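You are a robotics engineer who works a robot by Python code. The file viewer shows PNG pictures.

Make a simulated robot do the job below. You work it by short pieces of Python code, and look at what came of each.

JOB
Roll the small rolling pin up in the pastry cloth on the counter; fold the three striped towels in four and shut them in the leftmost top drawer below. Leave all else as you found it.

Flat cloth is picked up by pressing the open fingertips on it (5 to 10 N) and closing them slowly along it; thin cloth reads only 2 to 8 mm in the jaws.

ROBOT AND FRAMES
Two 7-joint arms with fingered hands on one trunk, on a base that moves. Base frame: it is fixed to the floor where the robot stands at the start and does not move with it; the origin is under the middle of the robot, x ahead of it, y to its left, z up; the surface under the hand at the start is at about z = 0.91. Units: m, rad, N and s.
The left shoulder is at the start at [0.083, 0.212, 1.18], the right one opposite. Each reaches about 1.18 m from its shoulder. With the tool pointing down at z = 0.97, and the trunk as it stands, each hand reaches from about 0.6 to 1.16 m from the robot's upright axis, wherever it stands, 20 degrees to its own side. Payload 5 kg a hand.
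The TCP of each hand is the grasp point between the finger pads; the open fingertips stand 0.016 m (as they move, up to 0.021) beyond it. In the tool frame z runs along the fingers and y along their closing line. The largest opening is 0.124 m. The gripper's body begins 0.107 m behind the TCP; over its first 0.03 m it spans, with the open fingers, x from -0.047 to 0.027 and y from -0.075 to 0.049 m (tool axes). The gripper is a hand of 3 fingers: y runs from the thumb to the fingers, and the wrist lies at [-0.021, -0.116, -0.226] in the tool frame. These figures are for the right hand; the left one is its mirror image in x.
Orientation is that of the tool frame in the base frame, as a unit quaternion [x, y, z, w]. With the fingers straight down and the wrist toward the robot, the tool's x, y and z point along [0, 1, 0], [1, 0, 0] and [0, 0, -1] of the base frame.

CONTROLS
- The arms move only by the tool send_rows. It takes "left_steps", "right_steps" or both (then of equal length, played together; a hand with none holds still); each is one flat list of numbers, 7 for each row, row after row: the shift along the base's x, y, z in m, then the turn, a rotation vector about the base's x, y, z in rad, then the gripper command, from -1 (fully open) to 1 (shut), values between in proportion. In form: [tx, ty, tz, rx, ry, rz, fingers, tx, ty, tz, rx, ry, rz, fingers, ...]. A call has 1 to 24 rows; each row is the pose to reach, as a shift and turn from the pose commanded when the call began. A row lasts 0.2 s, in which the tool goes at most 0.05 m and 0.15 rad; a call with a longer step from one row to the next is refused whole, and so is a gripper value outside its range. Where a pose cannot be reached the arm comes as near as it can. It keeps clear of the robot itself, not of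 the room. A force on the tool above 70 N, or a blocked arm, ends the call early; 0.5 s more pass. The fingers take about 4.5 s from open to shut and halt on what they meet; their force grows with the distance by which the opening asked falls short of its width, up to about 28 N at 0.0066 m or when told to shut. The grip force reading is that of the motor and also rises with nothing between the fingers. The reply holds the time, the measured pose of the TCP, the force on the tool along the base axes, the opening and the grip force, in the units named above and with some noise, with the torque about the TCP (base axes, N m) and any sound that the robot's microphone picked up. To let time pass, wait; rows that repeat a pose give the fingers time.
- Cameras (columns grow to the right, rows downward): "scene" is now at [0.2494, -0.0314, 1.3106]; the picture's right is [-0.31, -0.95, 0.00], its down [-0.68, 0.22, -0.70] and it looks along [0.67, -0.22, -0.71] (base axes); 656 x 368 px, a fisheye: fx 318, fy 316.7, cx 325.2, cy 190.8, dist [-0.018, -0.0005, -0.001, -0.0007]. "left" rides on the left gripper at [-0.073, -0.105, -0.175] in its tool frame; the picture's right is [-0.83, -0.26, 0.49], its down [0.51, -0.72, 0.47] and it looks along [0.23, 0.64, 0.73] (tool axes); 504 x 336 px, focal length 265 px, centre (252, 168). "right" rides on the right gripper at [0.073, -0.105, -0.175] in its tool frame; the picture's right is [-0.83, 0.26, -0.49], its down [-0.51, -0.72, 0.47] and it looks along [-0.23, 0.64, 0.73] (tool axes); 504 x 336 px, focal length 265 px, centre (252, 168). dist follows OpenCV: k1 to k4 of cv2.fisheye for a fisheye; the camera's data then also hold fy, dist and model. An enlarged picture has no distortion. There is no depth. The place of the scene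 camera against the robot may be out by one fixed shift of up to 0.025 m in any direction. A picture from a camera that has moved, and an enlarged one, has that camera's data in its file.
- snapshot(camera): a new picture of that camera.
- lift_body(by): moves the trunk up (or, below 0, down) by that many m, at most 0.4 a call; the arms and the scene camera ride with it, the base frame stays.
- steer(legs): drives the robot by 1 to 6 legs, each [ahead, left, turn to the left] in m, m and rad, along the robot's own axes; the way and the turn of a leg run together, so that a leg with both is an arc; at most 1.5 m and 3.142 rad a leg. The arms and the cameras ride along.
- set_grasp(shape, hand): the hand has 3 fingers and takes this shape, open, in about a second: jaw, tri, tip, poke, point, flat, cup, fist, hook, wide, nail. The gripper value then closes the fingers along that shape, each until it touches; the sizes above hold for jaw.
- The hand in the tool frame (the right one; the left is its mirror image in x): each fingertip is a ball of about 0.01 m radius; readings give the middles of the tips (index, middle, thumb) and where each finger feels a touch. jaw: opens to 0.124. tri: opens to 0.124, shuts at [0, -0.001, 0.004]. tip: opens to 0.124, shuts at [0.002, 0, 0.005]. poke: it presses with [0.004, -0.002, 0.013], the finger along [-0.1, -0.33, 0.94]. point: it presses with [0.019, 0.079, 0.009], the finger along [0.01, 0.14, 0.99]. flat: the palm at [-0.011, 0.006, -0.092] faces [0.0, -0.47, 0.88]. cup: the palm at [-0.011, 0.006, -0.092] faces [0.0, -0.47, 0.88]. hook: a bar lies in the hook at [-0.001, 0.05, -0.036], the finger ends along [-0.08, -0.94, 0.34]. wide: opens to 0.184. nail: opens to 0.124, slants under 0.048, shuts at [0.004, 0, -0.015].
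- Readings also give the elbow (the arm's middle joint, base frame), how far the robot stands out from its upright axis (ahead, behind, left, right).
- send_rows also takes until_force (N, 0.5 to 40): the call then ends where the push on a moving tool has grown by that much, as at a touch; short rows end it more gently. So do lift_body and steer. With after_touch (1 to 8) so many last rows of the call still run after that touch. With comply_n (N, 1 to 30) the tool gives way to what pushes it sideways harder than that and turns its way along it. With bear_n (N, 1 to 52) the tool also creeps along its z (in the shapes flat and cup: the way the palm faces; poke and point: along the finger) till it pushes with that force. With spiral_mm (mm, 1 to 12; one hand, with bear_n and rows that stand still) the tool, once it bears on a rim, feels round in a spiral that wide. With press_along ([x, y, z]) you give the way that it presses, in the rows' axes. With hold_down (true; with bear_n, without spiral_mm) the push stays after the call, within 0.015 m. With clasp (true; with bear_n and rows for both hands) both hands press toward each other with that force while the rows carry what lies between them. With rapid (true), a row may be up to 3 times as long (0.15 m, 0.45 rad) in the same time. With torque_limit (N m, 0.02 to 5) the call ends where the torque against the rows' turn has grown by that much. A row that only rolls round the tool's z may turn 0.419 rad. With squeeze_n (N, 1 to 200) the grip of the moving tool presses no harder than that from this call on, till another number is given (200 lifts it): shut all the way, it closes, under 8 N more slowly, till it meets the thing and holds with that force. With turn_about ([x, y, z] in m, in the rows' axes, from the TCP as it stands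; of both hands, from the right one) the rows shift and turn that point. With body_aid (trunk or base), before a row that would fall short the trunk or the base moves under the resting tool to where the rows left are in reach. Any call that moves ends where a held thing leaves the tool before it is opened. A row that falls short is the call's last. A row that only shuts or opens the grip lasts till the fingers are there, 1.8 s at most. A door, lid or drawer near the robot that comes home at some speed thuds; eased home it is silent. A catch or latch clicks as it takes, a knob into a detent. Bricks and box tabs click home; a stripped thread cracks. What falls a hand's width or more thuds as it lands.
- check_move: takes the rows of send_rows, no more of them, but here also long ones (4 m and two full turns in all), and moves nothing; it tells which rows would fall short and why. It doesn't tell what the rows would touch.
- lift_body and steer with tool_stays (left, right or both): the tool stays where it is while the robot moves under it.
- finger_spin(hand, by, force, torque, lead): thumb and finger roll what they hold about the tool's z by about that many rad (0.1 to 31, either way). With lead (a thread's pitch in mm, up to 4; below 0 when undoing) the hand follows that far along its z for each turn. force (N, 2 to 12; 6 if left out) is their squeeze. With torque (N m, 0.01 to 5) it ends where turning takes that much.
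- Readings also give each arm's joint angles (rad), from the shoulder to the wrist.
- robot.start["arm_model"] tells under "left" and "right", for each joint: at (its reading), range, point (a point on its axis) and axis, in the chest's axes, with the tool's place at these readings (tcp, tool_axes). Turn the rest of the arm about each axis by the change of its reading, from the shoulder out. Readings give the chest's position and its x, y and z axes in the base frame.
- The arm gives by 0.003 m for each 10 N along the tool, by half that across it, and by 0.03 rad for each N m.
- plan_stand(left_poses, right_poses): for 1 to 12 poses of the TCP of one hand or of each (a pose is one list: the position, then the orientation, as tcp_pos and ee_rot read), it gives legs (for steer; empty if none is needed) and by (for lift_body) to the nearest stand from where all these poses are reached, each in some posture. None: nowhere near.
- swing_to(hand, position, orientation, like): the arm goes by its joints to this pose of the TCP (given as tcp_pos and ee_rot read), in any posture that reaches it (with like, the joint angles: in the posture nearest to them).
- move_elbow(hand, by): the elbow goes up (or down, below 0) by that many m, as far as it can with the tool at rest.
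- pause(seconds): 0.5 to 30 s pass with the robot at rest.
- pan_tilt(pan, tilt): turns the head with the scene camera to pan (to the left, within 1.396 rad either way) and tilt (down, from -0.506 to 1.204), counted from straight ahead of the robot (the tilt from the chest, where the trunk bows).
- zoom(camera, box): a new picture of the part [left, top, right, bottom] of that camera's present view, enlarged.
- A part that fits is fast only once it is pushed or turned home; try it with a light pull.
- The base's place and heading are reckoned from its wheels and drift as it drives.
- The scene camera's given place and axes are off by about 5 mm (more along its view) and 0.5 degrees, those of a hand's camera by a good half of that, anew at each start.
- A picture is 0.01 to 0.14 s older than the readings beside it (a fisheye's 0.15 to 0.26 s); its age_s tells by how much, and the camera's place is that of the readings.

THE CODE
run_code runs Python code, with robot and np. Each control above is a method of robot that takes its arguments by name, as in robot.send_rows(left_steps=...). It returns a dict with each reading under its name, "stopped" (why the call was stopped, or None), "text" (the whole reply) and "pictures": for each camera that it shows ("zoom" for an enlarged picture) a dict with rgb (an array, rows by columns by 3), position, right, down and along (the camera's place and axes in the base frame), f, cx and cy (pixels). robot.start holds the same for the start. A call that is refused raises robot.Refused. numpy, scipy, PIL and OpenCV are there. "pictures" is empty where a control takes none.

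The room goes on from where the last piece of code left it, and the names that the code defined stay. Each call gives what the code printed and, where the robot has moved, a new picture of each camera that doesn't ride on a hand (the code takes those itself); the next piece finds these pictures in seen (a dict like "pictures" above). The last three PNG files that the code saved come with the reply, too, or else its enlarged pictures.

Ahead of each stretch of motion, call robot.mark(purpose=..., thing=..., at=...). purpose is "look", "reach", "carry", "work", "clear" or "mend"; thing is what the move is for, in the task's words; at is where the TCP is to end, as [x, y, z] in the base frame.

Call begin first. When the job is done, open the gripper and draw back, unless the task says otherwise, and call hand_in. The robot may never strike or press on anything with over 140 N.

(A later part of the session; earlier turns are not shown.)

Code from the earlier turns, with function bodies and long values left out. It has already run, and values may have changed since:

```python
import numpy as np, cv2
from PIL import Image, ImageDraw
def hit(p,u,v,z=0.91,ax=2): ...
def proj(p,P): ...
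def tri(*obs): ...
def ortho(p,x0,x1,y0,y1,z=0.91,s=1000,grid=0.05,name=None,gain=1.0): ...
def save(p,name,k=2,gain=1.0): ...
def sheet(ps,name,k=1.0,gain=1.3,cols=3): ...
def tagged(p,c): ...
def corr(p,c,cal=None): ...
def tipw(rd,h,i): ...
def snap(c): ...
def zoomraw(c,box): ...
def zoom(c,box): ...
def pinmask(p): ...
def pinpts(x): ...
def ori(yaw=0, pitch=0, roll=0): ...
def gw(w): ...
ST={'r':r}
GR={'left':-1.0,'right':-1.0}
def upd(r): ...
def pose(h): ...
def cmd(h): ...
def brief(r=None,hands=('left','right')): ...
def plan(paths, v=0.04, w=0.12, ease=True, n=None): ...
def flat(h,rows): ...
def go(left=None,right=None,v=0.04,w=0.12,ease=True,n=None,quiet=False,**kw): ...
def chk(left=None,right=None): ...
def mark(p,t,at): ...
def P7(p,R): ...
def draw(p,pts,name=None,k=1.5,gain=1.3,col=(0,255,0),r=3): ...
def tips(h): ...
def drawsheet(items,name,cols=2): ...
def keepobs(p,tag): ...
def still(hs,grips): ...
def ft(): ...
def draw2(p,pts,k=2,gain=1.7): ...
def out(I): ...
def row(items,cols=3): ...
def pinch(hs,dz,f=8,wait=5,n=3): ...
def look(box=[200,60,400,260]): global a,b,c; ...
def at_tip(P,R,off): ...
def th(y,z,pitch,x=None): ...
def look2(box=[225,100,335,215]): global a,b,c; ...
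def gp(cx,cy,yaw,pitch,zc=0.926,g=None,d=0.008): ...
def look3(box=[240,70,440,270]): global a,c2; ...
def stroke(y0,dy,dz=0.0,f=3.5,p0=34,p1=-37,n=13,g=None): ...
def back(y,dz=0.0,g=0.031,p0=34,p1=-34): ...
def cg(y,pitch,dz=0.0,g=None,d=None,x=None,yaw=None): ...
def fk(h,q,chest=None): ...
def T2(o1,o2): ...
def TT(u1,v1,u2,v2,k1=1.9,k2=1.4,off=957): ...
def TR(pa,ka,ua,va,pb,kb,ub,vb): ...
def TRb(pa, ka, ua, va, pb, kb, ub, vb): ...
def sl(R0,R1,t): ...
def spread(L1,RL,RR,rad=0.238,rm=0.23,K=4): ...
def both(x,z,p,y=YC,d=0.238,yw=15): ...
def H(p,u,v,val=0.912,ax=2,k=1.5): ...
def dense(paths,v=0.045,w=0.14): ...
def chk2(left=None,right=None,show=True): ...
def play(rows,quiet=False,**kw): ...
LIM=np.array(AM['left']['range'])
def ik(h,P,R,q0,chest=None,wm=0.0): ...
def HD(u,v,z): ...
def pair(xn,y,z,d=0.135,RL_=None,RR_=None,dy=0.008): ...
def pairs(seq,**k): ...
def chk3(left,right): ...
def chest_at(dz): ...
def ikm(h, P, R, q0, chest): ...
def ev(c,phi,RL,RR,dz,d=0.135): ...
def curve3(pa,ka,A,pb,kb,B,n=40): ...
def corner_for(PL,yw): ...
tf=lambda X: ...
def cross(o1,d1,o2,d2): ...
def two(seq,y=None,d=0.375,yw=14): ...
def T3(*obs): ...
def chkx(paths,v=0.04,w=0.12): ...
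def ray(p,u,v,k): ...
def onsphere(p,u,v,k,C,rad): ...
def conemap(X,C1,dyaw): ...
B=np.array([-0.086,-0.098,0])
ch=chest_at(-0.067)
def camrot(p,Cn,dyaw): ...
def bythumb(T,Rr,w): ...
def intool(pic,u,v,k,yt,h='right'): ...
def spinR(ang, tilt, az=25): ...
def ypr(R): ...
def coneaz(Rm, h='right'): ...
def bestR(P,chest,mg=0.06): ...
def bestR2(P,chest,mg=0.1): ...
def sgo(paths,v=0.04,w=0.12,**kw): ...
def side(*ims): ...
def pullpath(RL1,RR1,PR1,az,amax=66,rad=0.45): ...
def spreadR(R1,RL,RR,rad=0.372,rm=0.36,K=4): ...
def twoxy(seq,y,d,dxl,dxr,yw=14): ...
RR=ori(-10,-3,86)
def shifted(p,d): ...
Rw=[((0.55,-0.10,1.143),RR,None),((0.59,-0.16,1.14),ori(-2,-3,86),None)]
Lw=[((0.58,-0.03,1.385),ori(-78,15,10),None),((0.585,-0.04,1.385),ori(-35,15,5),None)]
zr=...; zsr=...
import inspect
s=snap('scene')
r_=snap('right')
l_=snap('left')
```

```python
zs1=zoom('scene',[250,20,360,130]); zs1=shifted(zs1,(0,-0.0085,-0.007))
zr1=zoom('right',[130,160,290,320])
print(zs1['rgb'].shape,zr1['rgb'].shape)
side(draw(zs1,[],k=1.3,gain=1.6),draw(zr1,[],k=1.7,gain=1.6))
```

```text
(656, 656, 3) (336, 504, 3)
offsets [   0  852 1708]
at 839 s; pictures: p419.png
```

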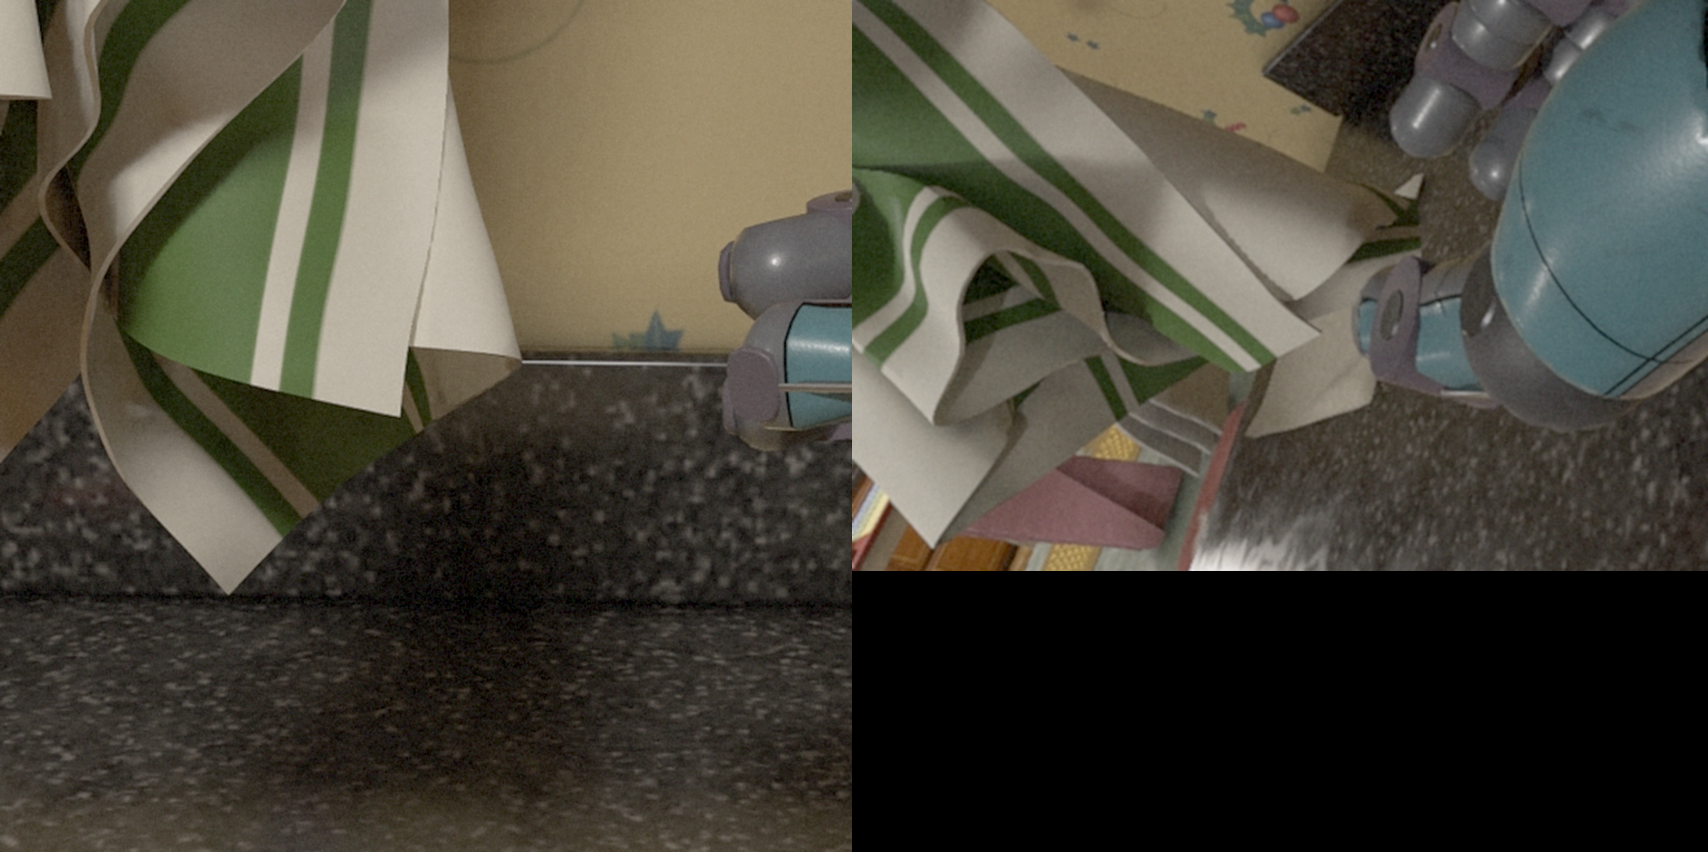

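```python
o=852
print('K4',TR(zs1,1.3,401,416,zr1,1.7,1321-o,331))
print('stripe',TR(zs1,1.3,313,398,zr1,1.7,1276-o,358),TR(zs1,1.3,282,391,zr1,1.7,1260-o,368),TR(zs1,1.3,251,383,zr1,1.7,1243-o,372))
print('lowest',TR(zs1,1.3,229,594,zr1,1.7,1423-o,174))
print('bulge hem')
curve3(zs1,1.3,[(415,347),(450,348),(490,353),(521,359)],zr1,1.7,[(1296-o,299),(1325-o,280),(1350-o,257),(1375-o,228),(1385-o,205)])
print('edge')
curve3(zs1,1.3,[(408,370),(415,320),(430,250),(440,180),(447,80)],zr1,1.7,[(1321-o,331),(1215-o,225),(1130-o,140),(1060-o,68),(985-o,0)])
print('bulge ridge')
curve3(zs1,1.3,[(505,300),(485,220),(460,120)],zr1,1.7,[(1375-o,228),(1280-o,190),(1180-o,150),(1100-o,105)])
print(tips('right'))
```

```text
K4 (array([ 0.5854, -0.0843,  1.1275]), array([0.0011, 0.0011]))
stripe (array([ 0.5793, -0.0687,  1.1321]), array([0.0009, 0.0009])) (array([ 0.5768, -0.0634,  1.1339]), array([0.0008, 0.0008])) (array([ 0.5757, -0.0579,  1.136 ]), array([0.0013, 0.0013]))
lowest (array([ 0.6849, -0.0302,  1.0684]), array([0.0123, 0.0123]))
bulge hem
(415, 347) [ 0.5938 -0.0872  1.1366] [0. 0.]
(450, 348) [ 0.5941 -0.0938  1.1366] [0.0001 0.0001]
(490, 353) [ 0.5997 -0.1012  1.1343] [0.0001 0.0001]
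(521, 359) [ 0.6086 -0.1069  1.1313] [0.0003 0.0003]
edge
(408, 370) [ 0.5871 -0.086   1.135 ] [0.0007 0.0007]
(415, 320) [ 0.5888 -0.0877  1.1427] [0.0001 0.0001]
(430, 250) [ 0.5908 -0.0909  1.1538] [0.0004 0.0004]
(440, 180) [ 0.5944 -0.0927  1.1656] [0.0006 0.0006]
(447, 80) [ 0.5992 -0.0941  1.1809] [0.0007 0.0007]
bulge ridge
(505, 300) [ 0.6098 -0.1039  1.1416] [0.0001 0.0001]
(485, 220) [ 0.6102 -0.1002  1.1559] [0.0004 0.0004]
(460, 120) [ 0.6108 -0.0959  1.1724] [0.0003 0.0003]
[array([ 0.6154, -0.1563,  1.1464]), array([ 0.6136, -0.1578,  1.1218]), array([ 0.5653, -0.1558,  1.1408])]
at 839 s; pictures: none, as the robot has not moved
```

```python
print('K2',TR(zsr,1.3,181,570,zr,2.1,1692-852,418))
zs2=shifted(zoom('scene',[195,0,335,140]),(0,-0.0085,-0.007))
zr2=zoom('right',[190,170,290,270])
zl2=zoom('left',[220,180,420,336])
side(draw(zs2,[],k=1.1,gain=1.8),draw(zr2,[],k=1.2,gain=1.8),draw(zl2,[],k=1.3,gain=1.3))
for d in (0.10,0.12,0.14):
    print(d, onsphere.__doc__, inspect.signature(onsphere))
```

```text
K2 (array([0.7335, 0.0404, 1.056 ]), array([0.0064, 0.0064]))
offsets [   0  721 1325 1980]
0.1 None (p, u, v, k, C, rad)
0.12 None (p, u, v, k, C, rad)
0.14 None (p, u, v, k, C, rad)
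at 839 s; pictures: p420.png
```

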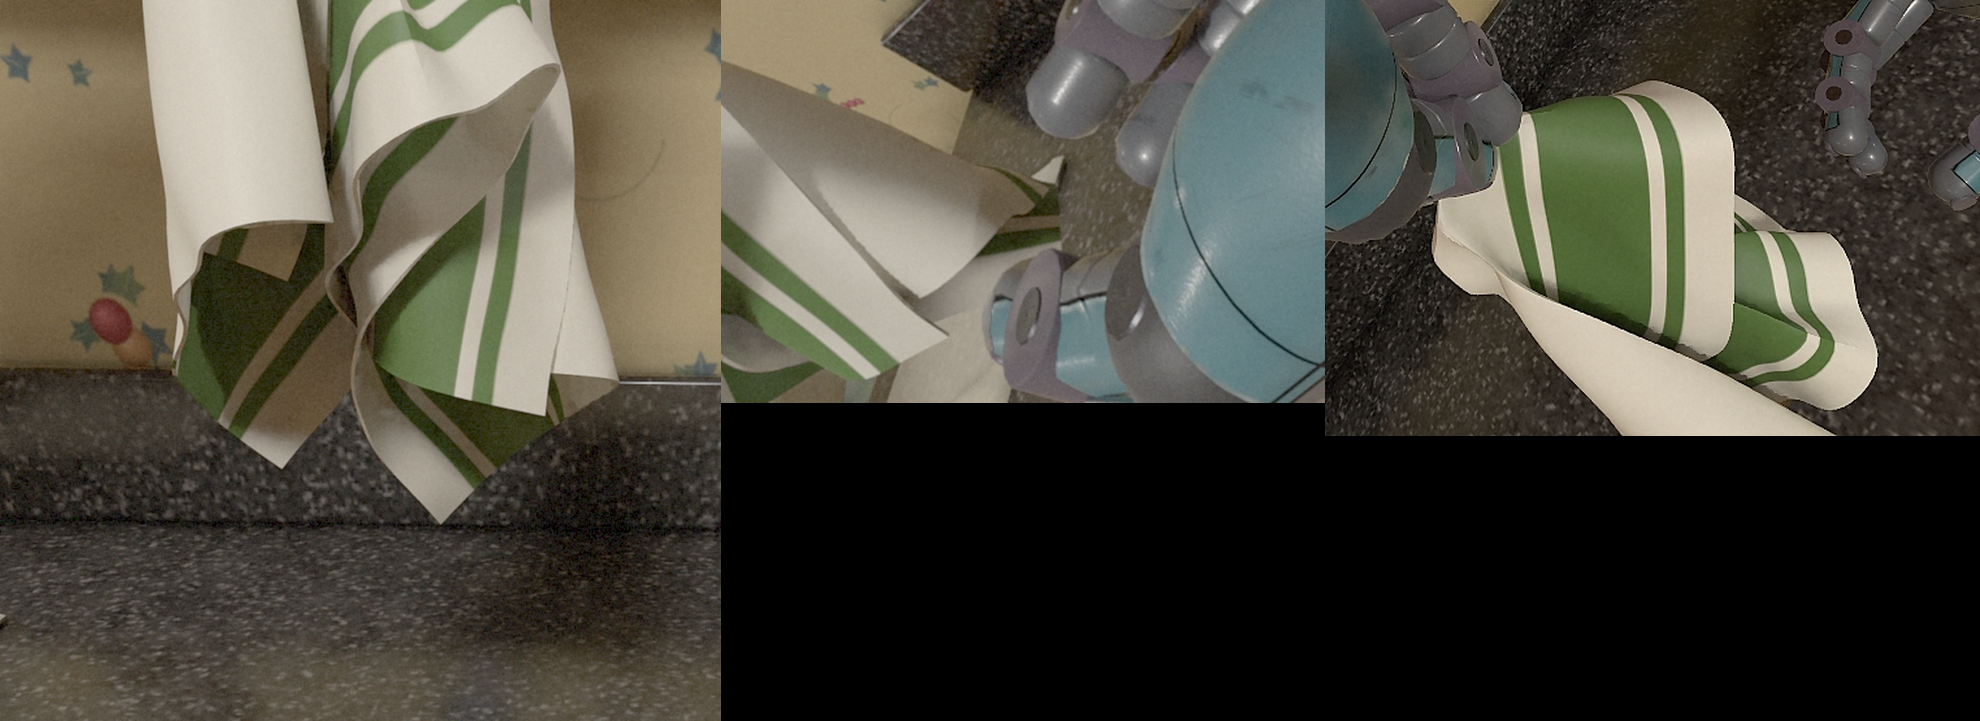

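```python
M=pose('left')[0]
P1=[H(zs2,442,523,x,0,1.1) for x in (0.58,0.60,0.62,0.64,0.66,0.68,0.70)]
P2=[H(zs2,283,469,x,0,1.1) for x in (0.58,0.60,0.62,0.64,0.66,0.68,0.70)]
for p in P1+P2: print(p, round(np.linalg.norm(p-M),3))
I=draw(zr1,P1,k=2.2,gain=1.6); d=ImageDraw.Draw(I)
for P in P2:
    u,v=(proj(zr1,P)+0.5)*2.2-0.5; d.ellipse([u-3,v-3,u+3,v+3],outline=(255,0,0))
out(I)
print(zs2['position'],zr1['position'])
```

```text
[ 0.58   -0.0501  1.0943] 0.291
[ 0.6    -0.0469  1.087 ] 0.298
[ 0.62   -0.0437  1.0797] 0.307
[ 0.64   -0.0405  1.0724] 0.317
[ 0.66   -0.0373  1.0651] 0.328
[ 0.68   -0.0341  1.0579] 0.34
[ 0.7    -0.0309  1.0506] 0.353
[ 0.58   -0.0018  1.1111] 0.276
[0.6    0.0039 1.1046] 0.284
[0.62   0.0096 1.0982] 0.293
[0.64   0.0152 1.0918] 0.303
[0.66   0.0209 1.0854] 0.314
[0.68   0.0265 1.079 ] 0.327
[0.7    0.0322 1.0725] 0.34
[ 0.1867 -0.1131  1.2374] [ 0.4828 -0.3237  1.2319]
at 839 s; pictures: p421.png
```

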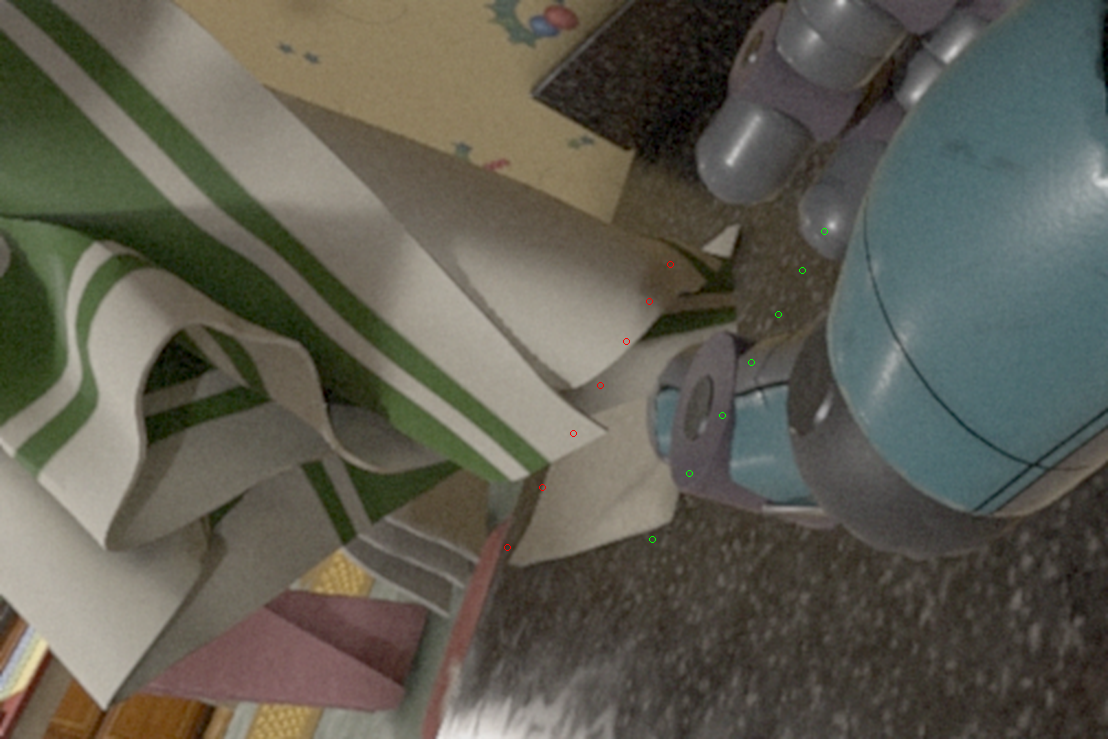

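```python
print('hem',TR(zs1,1.3,281,538,zr1,2.2,736,324),TR(zs1,1.3,302,517,zr1,2.2,735,308),TR(zs1,1.3,322,500,zr1,2.2,735,292))
curve3(zs1,1.3,[(360,473),(405,437),(432,422),(480,388)],zr1,2.2,[(735,292),(733,262),(700,250),(660,238),(680,270),(700,288)])
print('long edge')
curve3(zs1,1.3,[(130,480),(90,400),(85,330),(120,245),(200,150)],zr1,2.2,[(610,400),(560,430),(480,452),(400,470),(350,462),(325,430),(305,345),(240,325),(185,318)])
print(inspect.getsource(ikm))
r=robot.pause if False else None
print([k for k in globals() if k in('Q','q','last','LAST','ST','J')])
```

```text
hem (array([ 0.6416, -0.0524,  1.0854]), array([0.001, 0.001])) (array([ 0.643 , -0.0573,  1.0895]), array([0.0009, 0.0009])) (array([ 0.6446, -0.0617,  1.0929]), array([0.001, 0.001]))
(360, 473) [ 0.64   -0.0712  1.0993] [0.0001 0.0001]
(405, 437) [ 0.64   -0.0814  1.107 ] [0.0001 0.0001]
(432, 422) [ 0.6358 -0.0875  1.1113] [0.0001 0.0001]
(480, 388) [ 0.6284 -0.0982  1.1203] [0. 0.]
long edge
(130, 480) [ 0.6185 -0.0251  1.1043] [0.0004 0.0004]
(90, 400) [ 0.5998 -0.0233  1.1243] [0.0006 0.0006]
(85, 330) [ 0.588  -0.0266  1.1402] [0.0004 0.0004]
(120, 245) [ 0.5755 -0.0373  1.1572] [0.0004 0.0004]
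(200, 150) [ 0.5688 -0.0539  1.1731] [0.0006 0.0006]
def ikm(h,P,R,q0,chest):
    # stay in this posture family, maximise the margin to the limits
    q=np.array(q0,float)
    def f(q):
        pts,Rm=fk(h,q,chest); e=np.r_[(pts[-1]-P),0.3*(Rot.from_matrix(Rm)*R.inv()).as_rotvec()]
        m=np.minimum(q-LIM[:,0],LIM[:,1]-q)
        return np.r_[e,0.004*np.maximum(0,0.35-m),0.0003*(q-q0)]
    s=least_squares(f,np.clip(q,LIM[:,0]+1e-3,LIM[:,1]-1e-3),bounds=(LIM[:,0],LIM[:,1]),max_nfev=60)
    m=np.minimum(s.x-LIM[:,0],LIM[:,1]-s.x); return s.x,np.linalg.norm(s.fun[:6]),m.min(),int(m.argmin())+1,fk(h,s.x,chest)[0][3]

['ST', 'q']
at 839 s; pictures: none, as the robot has not moved
```

```python
print(ST.keys() if isinstance(ST,dict) else type(ST))
print({k:v for k,v in ST.items() if k not in('pictures','text')} if isinstance(ST,dict) else '')
print(LIM, B)
```

```text
dict_keys(['r'])
{'r': {'stopped': None, 'text': 'time: 839.3\nleft_tcp_pos: [0.5855, -0.0398, 1.3848]\nleft_ee_rot: [0.875, 0.464, 0.101, 0.095]\nleft_force: [-0.1, 0.4, -0.7]\nleft_mean force: [-0.08, 0.37, -0.73]\nleft_moment: [-0.1, -0.03, -0.05]\nleft_gripper_width: 0.0\nleft_finger_force: 28.1\nleft_shape: jaw\nleft_fingertips: [[-0.0085, 0.0007, 0.0044], [0.0176, 0.0029, 0.0057], [0.0033, -0.0064, 0.0026]]\nleft_joint angles: [0.136, 2.435, 1.185, 1.751, 1.981, -0.997, 0.435]\nleft_elbow: [0.19, 0.396, 1.4431]\nright_tcp_pos: [0.5906, -0.1607, 1.1394]\nright_ee_rot: [0.541, 0.495, 0.475, -0.486]\nright_force: [-0.4, 0.7, 0.0]\nright_mean force: [-0.43, 0.73, 0.07]\nright_moment: [-0.14, 0.1, -0.14]\nright_gripper_width: 0.0276\nright_finger_force: 0.0\nright_shape: jaw\nright_fingertips: [[0.0087, 0.0242, 0.0047], [-0.016, 0.0238, 0.005], [0.0003, -0.0255, 0.0039]]\nright_joint angles: [-0.218, 2.061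, 0.791, 2.234, 2.307, 0.211, 1.051]\nright_elbow: [0.2059, -0.723, 1.2549]\ntrunk travel left (down, up): [-0.297, 0.267]\nrobot x, y, heading: [-0.086, -0.0985, 0.005]\nstands out: [0.75, 0.29, 0.59, 0.71]\nchest position: [-0.0132, -0.1018, 1.1183]\nchest axes: [[0.8178, 0.0034, -0.5755], [-0.0042, 1.0, 0.0], [0.5755, 0.0024, 0.8178]]\nhead pan, tilt: [0.0, 0.648]', 'time': 839.3, 'left_tcp_pos': [0.5855, -0.0398, 1.3848], 'left_ee_rot': [0.875, 0.464, 0.101, 0.095], 'left_force': [-0.1, 0.4, -0.7], 'left_mean force': [-0.08, 0.37, -0.73], 'left_moment': [-0.1, -0.03, -0.05], 'left_gripper_width': 0.0, 'left_finger_force': 28.1, 'left_shape': 'jaw', 'left_fingertips': [[-0.0085, 0.0007, 0.0044], [0.0176, 0.0029, 0.0057], [0.0033, -0.0064, 0.0026]], 'left_joint angles': [0.136, 2.435, 1.185, 1.751, 1.981, -0.997, 0.435], 'left_elbow': [0.19, 0.396, 1.4431], 'right_tcp_pos': [0.5906, -0.1607, 1.1394], 'right_ee_rot': [0.541, 0.495, 0.475, -0.486], 'right_force': [-0.4, 0.7, 0.0], 'right_mean force': [-0.43, 0.73, 0.07], 'right_moment': [-0.14, 0.1, -0.14], 'right_gripper_width': 0.0276, 'right_finger_force': 0.0, 'right_shape': 'jaw', 'right_fingertips': [[0.0087, 0.0242, 0.0047], [-0.016, 0.0238, 0.005], [0.0003, -0.0255, 0.0039]], 'right_joint angles': [-0.218, 2.061, 0.791, 2.234, 2.307, 0.211, 1.051], 'right_elbow': [0.2059, -0.723, 1.2549], 'trunk travel left (down, up)': [-0.297, 0.267], 'robot x, y, heading': [-0.086, -0.0985, 0.005], 'stands out': [0.75, 0.29, 0.59, 0.71], 'chest position': [-0.0132, -0.1018, 1.1183], 'chest axes': [[0.8178, 0.0034, -0.5755], [-0.0042, 1.0, 0.0], [0.5755, 0.0024, 0.8178]], 'head pan, tilt': [0.0, 0.648], 'pictures': {}}}
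[[-1.1519  2.9671]
 [-0.4014  2.5656]
 [-2.5656  2.5656]
 [ 0.0349  2.5133]
 [-2.8623  2.8623]
 [-2.0071  2.0071]
 [-3.002   3.002 ]] [-0.086 -0.098  0.   ]
at 839 s; pictures: none, as the robot has not moved
```

```python
def qn(h): return np.array(ST['r'][h+'_joint angles'])
qL,qR=qn('left'),qn('right')
def walk(h,P,R,q0=None,P0=None,R0=None,n=4):
    if P0 is None: P0,R0=pose(h)
    q=qn(h) if q0 is None else q0
    for t in np.linspace(0,1,n+1)[1:]:
        q,e,m,j,el=ikm(h,np.array(P0)+(np.array(P)-P0)*t-B,sl(R0,R,t),q,ch)
    return q,round(e,4),round(m,2),j,np.round(el+B,2)
for P in [(0.60,-0.04,1.45),(0.68,-0.04,1.45),(0.62,0.03,1.45)]:
  for yw,pt,rl in [(20,15,5),(35,15,5),(55,15,5),(75,15,5),(55,30,5)]:
    print(P,yw,pt,rl,walk('left',P,ori(yw,pt,rl))[1:])
print()
def side_up(az,el):  # right hand, tool z at azimuth az, elevation el, tool x upward
    return ori(az-90,0,90+el)
for P in [(0.62,-0.04,1.17),(0.70,-0.04,1.17)]:
  for az in (0,15,30,50):
    for el in (15,30):
        print(P,az,el,walk('right',P,side_up(az,el))[1:])
```

```text
(0.6, -0.04, 1.45) 20 15 5 (np.float64(0.0525), np.float64(0.0), 2, array([0.27, 0.34, 1.44]))
(0.6, -0.04, 1.45) 35 15 5 (np.float64(0.0854), np.float64(0.0), 2, array([0.28, 0.34, 1.44]))
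(0.6, -0.04, 1.45) 55 15 5 (np.float64(0.1304), np.float64(0.0), 2, array([0.26, 0.34, 1.45]))
(0.6, -0.04, 1.45) 75 15 5 (np.float64(0.1795), np.float64(0.0), 2, array([0.23, 0.34, 1.47]))
(0.6, -0.04, 1.45) 55 30 5 (np.float64(0.1391), np.float64(0.0), 2, array([0.26, 0.34, 1.45]))
(0.68, -0.04, 1.45) 20 15 5 (np.float64(0.0743), np.float64(0.0), 2, array([0.3 , 0.34, 1.42]))
(0.68, -0.04, 1.45) 35 15 5 (np.float64(0.1069), np.float64(0.0), 2, array([0.3 , 0.34, 1.42]))
(0.68, -0.04, 1.45) 55 15 5 (np.float64(0.1512), np.float64(0.0), 2, array([0.31, 0.34, 1.41]))
(0.68, -0.04, 1.45) 75 15 5 (np.float64(0.1977), np.float64(0.0), 2, array([0.28, 0.34, 1.43]))
(0.68, -0.04, 1.45) 55 30 5 (np.float64(0.1546), np.float64(0.0), 2, array([0.31, 0.34, 1.41]))
(0.62, 0.03, 1.45) 20 15 5 (np.float64(0.0128), np.float64(0.0), 2, array([0.28, 0.34, 1.43]))
(0.62, 0.03, 1.45) 35 15 5 (np.float64(0.0445), np.float64(0.0), 2, array([0.29, 0.34, 1.43]))
(0.62, 0.03, 1.45) 55 15 5 (np.float64(0.0916), np.float64(0.0), 2, array([0.26, 0.34, 1.45]))
(0.62, 0.03, 1.45) 75 15 5 (np.float64(0.1448), np.float64(0.0), 2, array([0.23, 0.35, 1.47]))
(0.62, 0.03, 1.45) 55 30 5 (np.float64(0.0965), np.float64(0.0), 2, array([0.25, 0.34, 1.45]))

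(0.62, -0.04, 1.17) 0 15 (np.float64(0.1376), np.float64(0.0), 2, array([ 0.43, -0.54,  1.05]))
(0.62, -0.04, 1.17) 0 30 (np.float64(0.1351), np.float64(0.0), 2, array([ 0.42, -0.54,  1.02]))
(0.62, -0.04, 1.17) 15 15 (np.float64(0.0893), np.float64(0.0), 2, array([ 0.43, -0.54,  1.08]))
(0.62, -0.04, 1.17) 15 30 (np.float64(0.0932), np.float64(0.0), 2, array([ 0.42, -0.54,  1.03]))
(0.62, -0.04, 1.17) 30 15 (np.float64(0.0412), np.float64(0.0), 2, array([ 0.43, -0.54,  1.09]))
(0.62, -0.04, 1.17) 30 30 (np.float64(0.05), np.float64(0.0), 2, array([ 0.42, -0.54,  1.03]))
(0.62, -0.04, 1.17) 50 15 (np.float64(0.0001), np.float64(0.0), 5, array([ 0.41, -0.57,  1.06]))
(0.62, -0.04, 1.17) 50 30 (np.float64(0.0), np.float64(0.0), 2, array([ 0.43, -0.54,  1.12]))
(0.7, -0.04, 1.17) 0 15 (np.float64(0.1359), np.float64(0.0), 2, array([ 0.43, -0.54,  1.09]))
(0.7, -0.04, 1.17) 0 30 (np.float64(0.1385), np.float64(0.0), 2, array([ 0.43, -0.54,  1.04]))
(0.7, -0.04, 1.17) 15 15 (np.float64(0.0879), np.float64(0.0), 2, array([ 0.43, -0.54,  1.09]))
(0.7, -0.04, 1.17) 15 30 (np.float64(0.0955), np.float64(0.0), 2, array([ 0.43, -0.54,  1.05]))
(0.7, -0.04, 1.17) 30 15 (np.float64(0.04), np.float64(0.0), 2, array([ 0.43, -0.54,  1.08]))
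(0.7, -0.04, 1.17) 30 30 (np.float64(0.0522), np.float64(0.0), 2, array([ 0.43, -0.54,  1.05]))
(0.7, -0.04, 1.17) 50 15 (np.float64(0.0002), np.float64(0.0), 5, array([ 0.41, -0.57,  1.05]))
(0.7, -0.04, 1.17) 50 30 (np.float64(0.0), np.float64(0.0), 2, array([ 0.43, -0.54,  1.11]))
at 839 s; pictures: none, as the robot has not moved
```

```python
for P,yw in [((0.715,-0.075,1.115),50),((0.63,0.02,1.115),55),((0.63,0.02,1.115),70)]:
    print(walk('right',P,ori(yw,0,86))[1:])
path=dict(right=[((0.655,-0.165,1.128),ori(22,-2,86),None),((0.712,-0.085,1.115),ori(48,0,86),None)])
if chkx(path,v=0.03):
    mark('mend','green towel: reach for a free corner',(0.63,0.02,1.115))
    r=go(**path,v=0.03)
    zs2=shifted(zoom('scene',[195,0,335,140]),(0,-0.0085,-0.007)); zr2=zoom('right',[100,130,340,300]); 
    side(draw(zs2,[],k=1.3,gain=1.8),draw(zr2,[(0.63,0.012,1.095),(0.639,-0.04,1.0725)],k=2.1,gain=1.6))
```

```text
(np.float64(0.0065), np.float64(0.0), 7, array([ 0.43, -0.54,  1.15]))
(np.float64(0.018), np.float64(0.0), 2, array([ 0.43, -0.54,  1.15]))
(np.float64(0.067), np.float64(0.0), 2, array([ 0.43, -0.54,  1.14]))
9 OK
t 842.6 stopped: None
  right [ 0.7112 -0.0866  1.1149] ypr [47.9 -0.2 85.7] F [-0.4, 0.7, -0.4] w 0.0276 ff 0.1 elb [0.421, -0.5452, 1.0621]
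   > right joints allow a turn about the tool's z of: [0.349, 0.0]
offsets [   0  852 1910]
at 843 s; pictures: scene, p422.png
```

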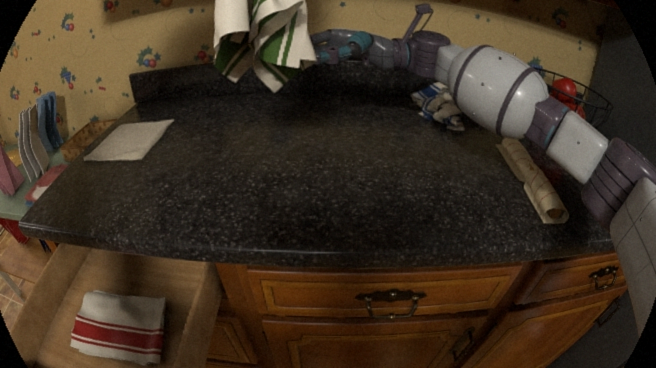

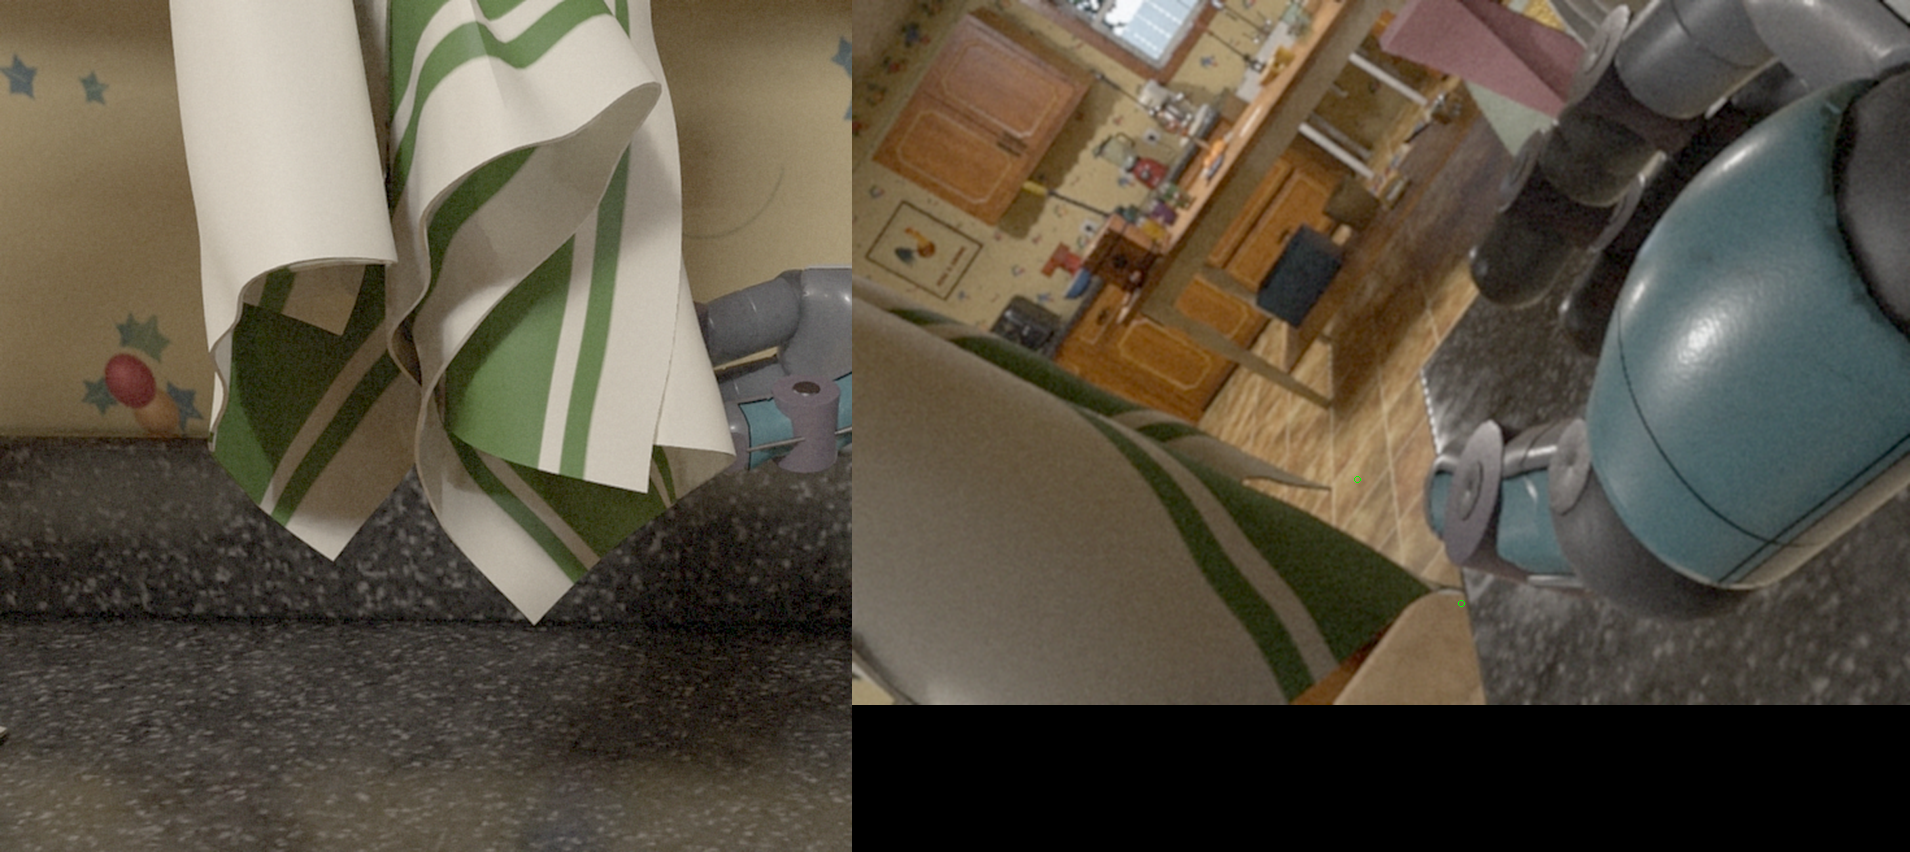

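```python
zr3=zoom('right',[150,205,255,290])
side(draw(zs2,[],k=1.3,gain=2.0),draw(zr3,[],k=2.1,gain=2.0))
print('K2',TR(zs2,1.3,334,561,zr2,2.1,1331-852,489))
print('K1',TR(zs2,1.3,535,625,zr2,2.1,1462-852,590))
```

```text
offsets [   0  852 1910]
K2 (array([0.623 , 0.0118, 1.0975]), array([0.0022, 0.0022]))
K1 (array([ 0.6418, -0.0422,  1.0724]), array([0.0031, 0.0031]))
at 844 s; pictures: p423.png
```

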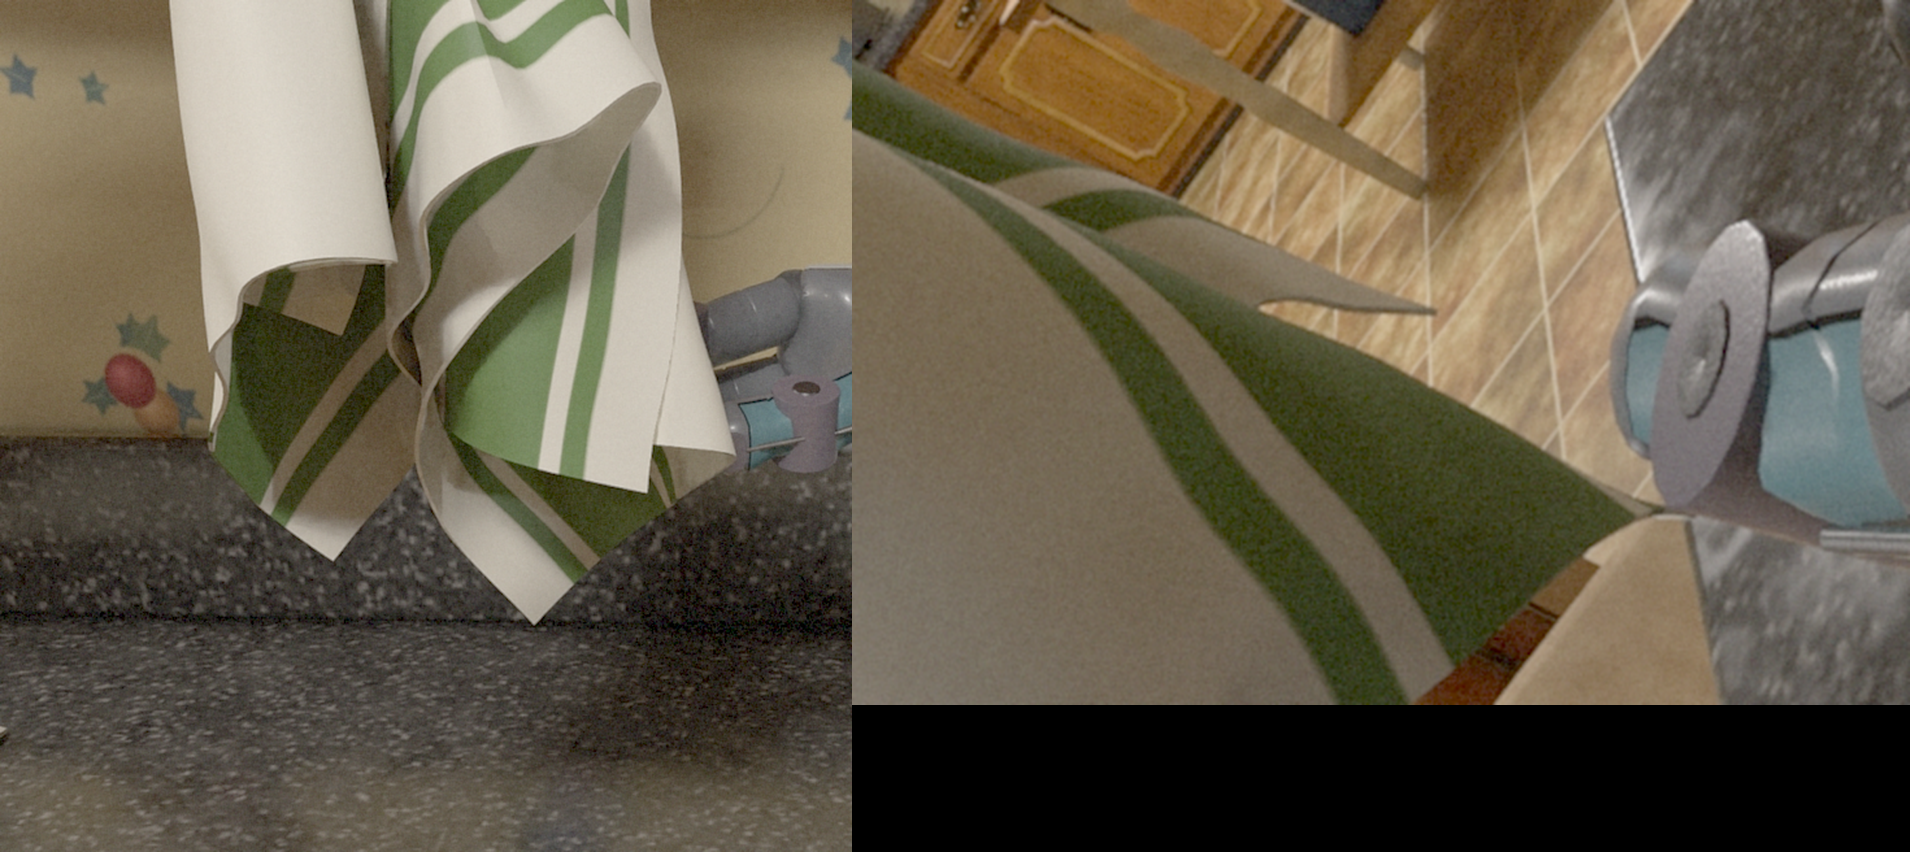

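```python
o=852
print('K2',TR(zs2,1.3,334,561,zr3,2.1,1435-o,313))
print('hem')
curve3(zs2,1.3,[(310,544),(285,527),(272,516),(262,506),(235,478)],zr3,2.1,[(1435-o,313),(1330-o,270),(1200-o,213),(1130-o,183),(1050-o,160),(950-o,110),(852-o,62)])
print('long')
curve3(zs2,1.3,[(355,538),(380,510),(400,485),(412,468)],zr3,2.1,[(1435-o,313),(1350-o,309),(1300-o,299),(1265-o,302),(1255-o,312)])
print(zr3['position'])
```

```text
K2 (array([0.6274, 0.0136, 1.0978]), array([0.004, 0.004]))
hem
(310, 544) [0.6265 0.0184 1.0997] [0.0005 0.0005]
(285, 527) [0.6232 0.0238 1.1054] [0.0004 0.0004]
(272, 516) [0.622  0.0263 1.108 ] [0.0005 0.0005]
(262, 506) [0.6203 0.0282 1.1118] [0.0001 0.0001]
(235, 478) [0.617  0.0332 1.1204] [0.0001 0.0001]
long
(355, 538) [0.6313 0.0068 1.1018] [0.0024 0.0024]
(380, 510) [ 0.6359 -0.0015  1.1067] [0.0004 0.0004]
(400, 485) [ 0.6372 -0.0083  1.1133] [0.0001 0.0001]
(412, 468) [ 0.6375 -0.0125  1.118 ] [0. 0.]
[ 0.7651 -0.2759  1.2015]
at 844 s; pictures: none, as the robot has not moved
```

```python
RK=ori(20,0,86)
path=dict(right=[((0.685,-0.118,1.10),ori(32,0,86),None),((0.655,-0.108,1.096),RK,None),((0.636,-0.052,1.098),RK,None)])
if chkx(path,v=0.02):
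    mark('reach','green towel corner',(0.636,-0.052,1.098))
    r=go(**path,v=0.018)
    zs2=shifted(zoom('scene',[230,30,340,130]),(0,-0.0085,-0.007)); zr2=zoom('right',[150,150,330,290]); 
    side(draw(zs2,[pose('right')[0]],k=1.3,gain=1.8),draw(zr2,[pose('right')[0]],k=2.1,gain=1.6))
```

```text
9 OK
t 847.0 stopped: None
  right [ 0.6367 -0.0513  1.0989] ypr [20.3 -0.3 85.5] F [-0.3, 0.6, 0.0] w 0.0274 ff 0.1 elb [0.338, -0.6559, 1.0789]
   > right joints allow a turn about the tool's z of: [1.92, 0.0]
offsets [   0  852 1910]
at 847 s; pictures: scene, p424.png
```

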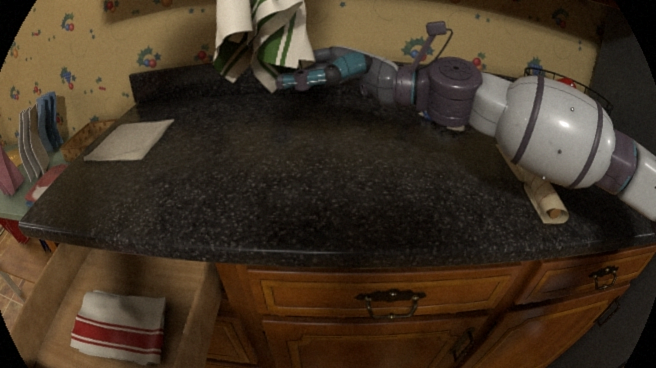

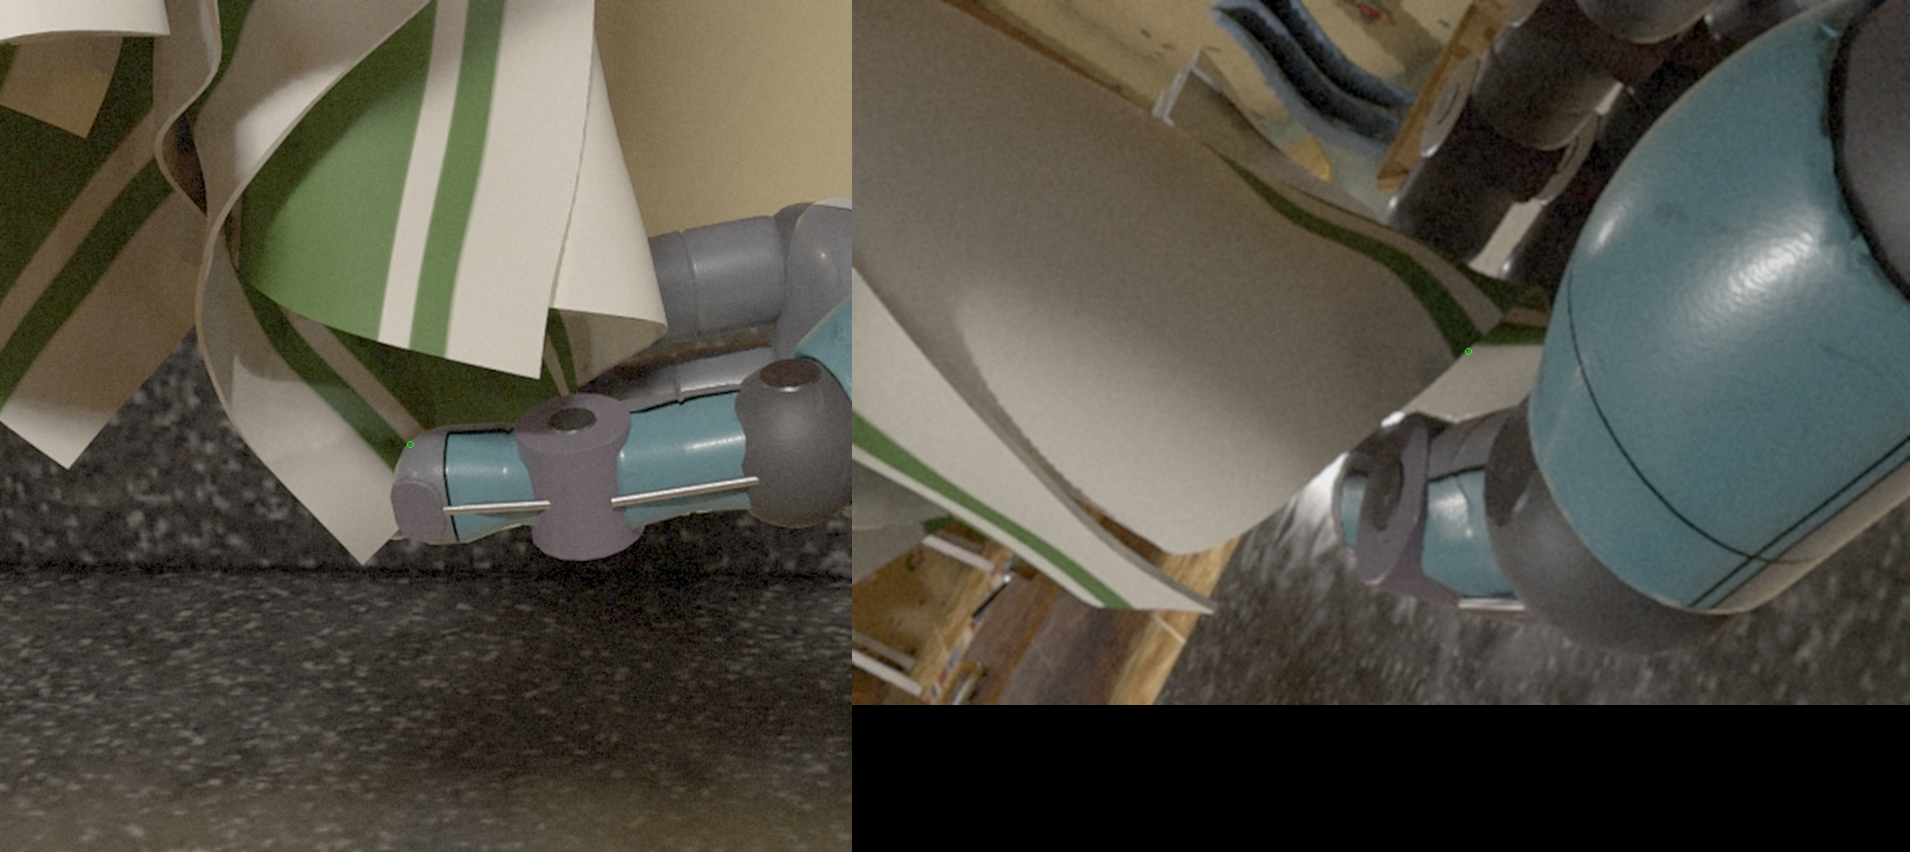

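```python
p,R=cmd('right'); q=p+R.apply([0,0,0.007])+np.array([0,0,0.002])
r=play(dict(right=[(q,R,GR['right']),(q,R,1.0),(q,R,1.0)]))
zs2=shifted(zoom('scene',[230,30,340,130]),(0,-0.0085,-0.007)); zr2=zoom('right',[150,150,330,290]); 
side(draw(zs2,[pose('right')[0]],k=1.0,gain=1.8),draw(zr2,[pose('right')[0]],k=1.6,gain=1.6))
for P,o_ in [((0.58,-0.18,1.30),(10,15,35)),((0.58,-0.16,1.48),(5,35,-15)),((0.58,-0.16,1.48),(15,35,-25)),((0.58,-0.13,1.48),(20,35,-10)),((0.55,-0.10,1.47),(60,35,-25)),((0.55,-0.10,1.47),(110,35,-25)),((0.55,-0.10,1.47),(130,35,-25))]:
    print(P,o_,walk('right',P,ori(*o_))[1:])
for P,o_ in [((0.56,0.07,1.33),(-25,10,-25)),((0.51,-0.04,1.26),(-10,5,-55)),((0.52,-0.08,1.22),(-5,0,-70))]:
    print(P,o_,walk('left',P,ori(*o_))[1:])
```

```text
t 850.2 stopped: None
  right [ 0.6344 -0.0451  1.1   ] ypr [20.3 -0.2 85.5] F [-1.0, 0.2, 0.1] w 0.0 ff 28.2 elb [0.3411, -0.6539, 1.0809]
   > right joints allow a turn about the tool's z of: [1.92, -0.175]
offsets [   0  656 1462]
(0.58, -0.18, 1.3) (10, 15, 35) (np.float64(0.0), np.float64(0.39), 2, array([ 0.17, -0.69,  1.36]))
(0.58, -0.16, 1.48) (5, 35, -15) (np.float64(0.0), np.float64(0.02), 2, array([ 0.25, -0.55,  1.45]))
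(0.58, -0.16, 1.48) (15, 35, -25) (np.float64(0.0), np.float64(0.03), 2, array([ 0.25, -0.55,  1.45]))
(0.58, -0.13, 1.48) (20, 35, -10) (np.float64(0.0), np.float64(0.1), 2, array([ 0.24, -0.58,  1.43]))
(0.55, -0.1, 1.47) (60, 35, -25) (np.float64(0.0), np.float64(0.22), 2, array([ 0.23, -0.63,  1.39]))
(0.55, -0.1, 1.47) (110, 35, -25) (np.float64(0.0), np.float64(0.14), 2, array([ 0.35, -0.6 ,  1.29]))
(0.55, -0.1, 1.47) (130, 35, -25) (np.float64(0.0), np.float64(0.0), 2, array([ 0.39, -0.54,  1.28]))
(0.56, 0.07, 1.33) (-25, 10, -25) (np.float64(0.0), np.float64(0.49), 2, array([0.21, 0.52, 1.29]))
(0.51, -0.04, 1.26) (-10, 5, -55) (np.float64(0.0), np.float64(0.32), 4, array([0.19, 0.54, 1.25]))
(0.52, -0.08, 1.22) (-5, 0, -70) (np.float64(0.0), np.float64(0.22), 4, array([0.21, 0.53, 1.23]))
at 850 s; pictures: scene, p425.png
```

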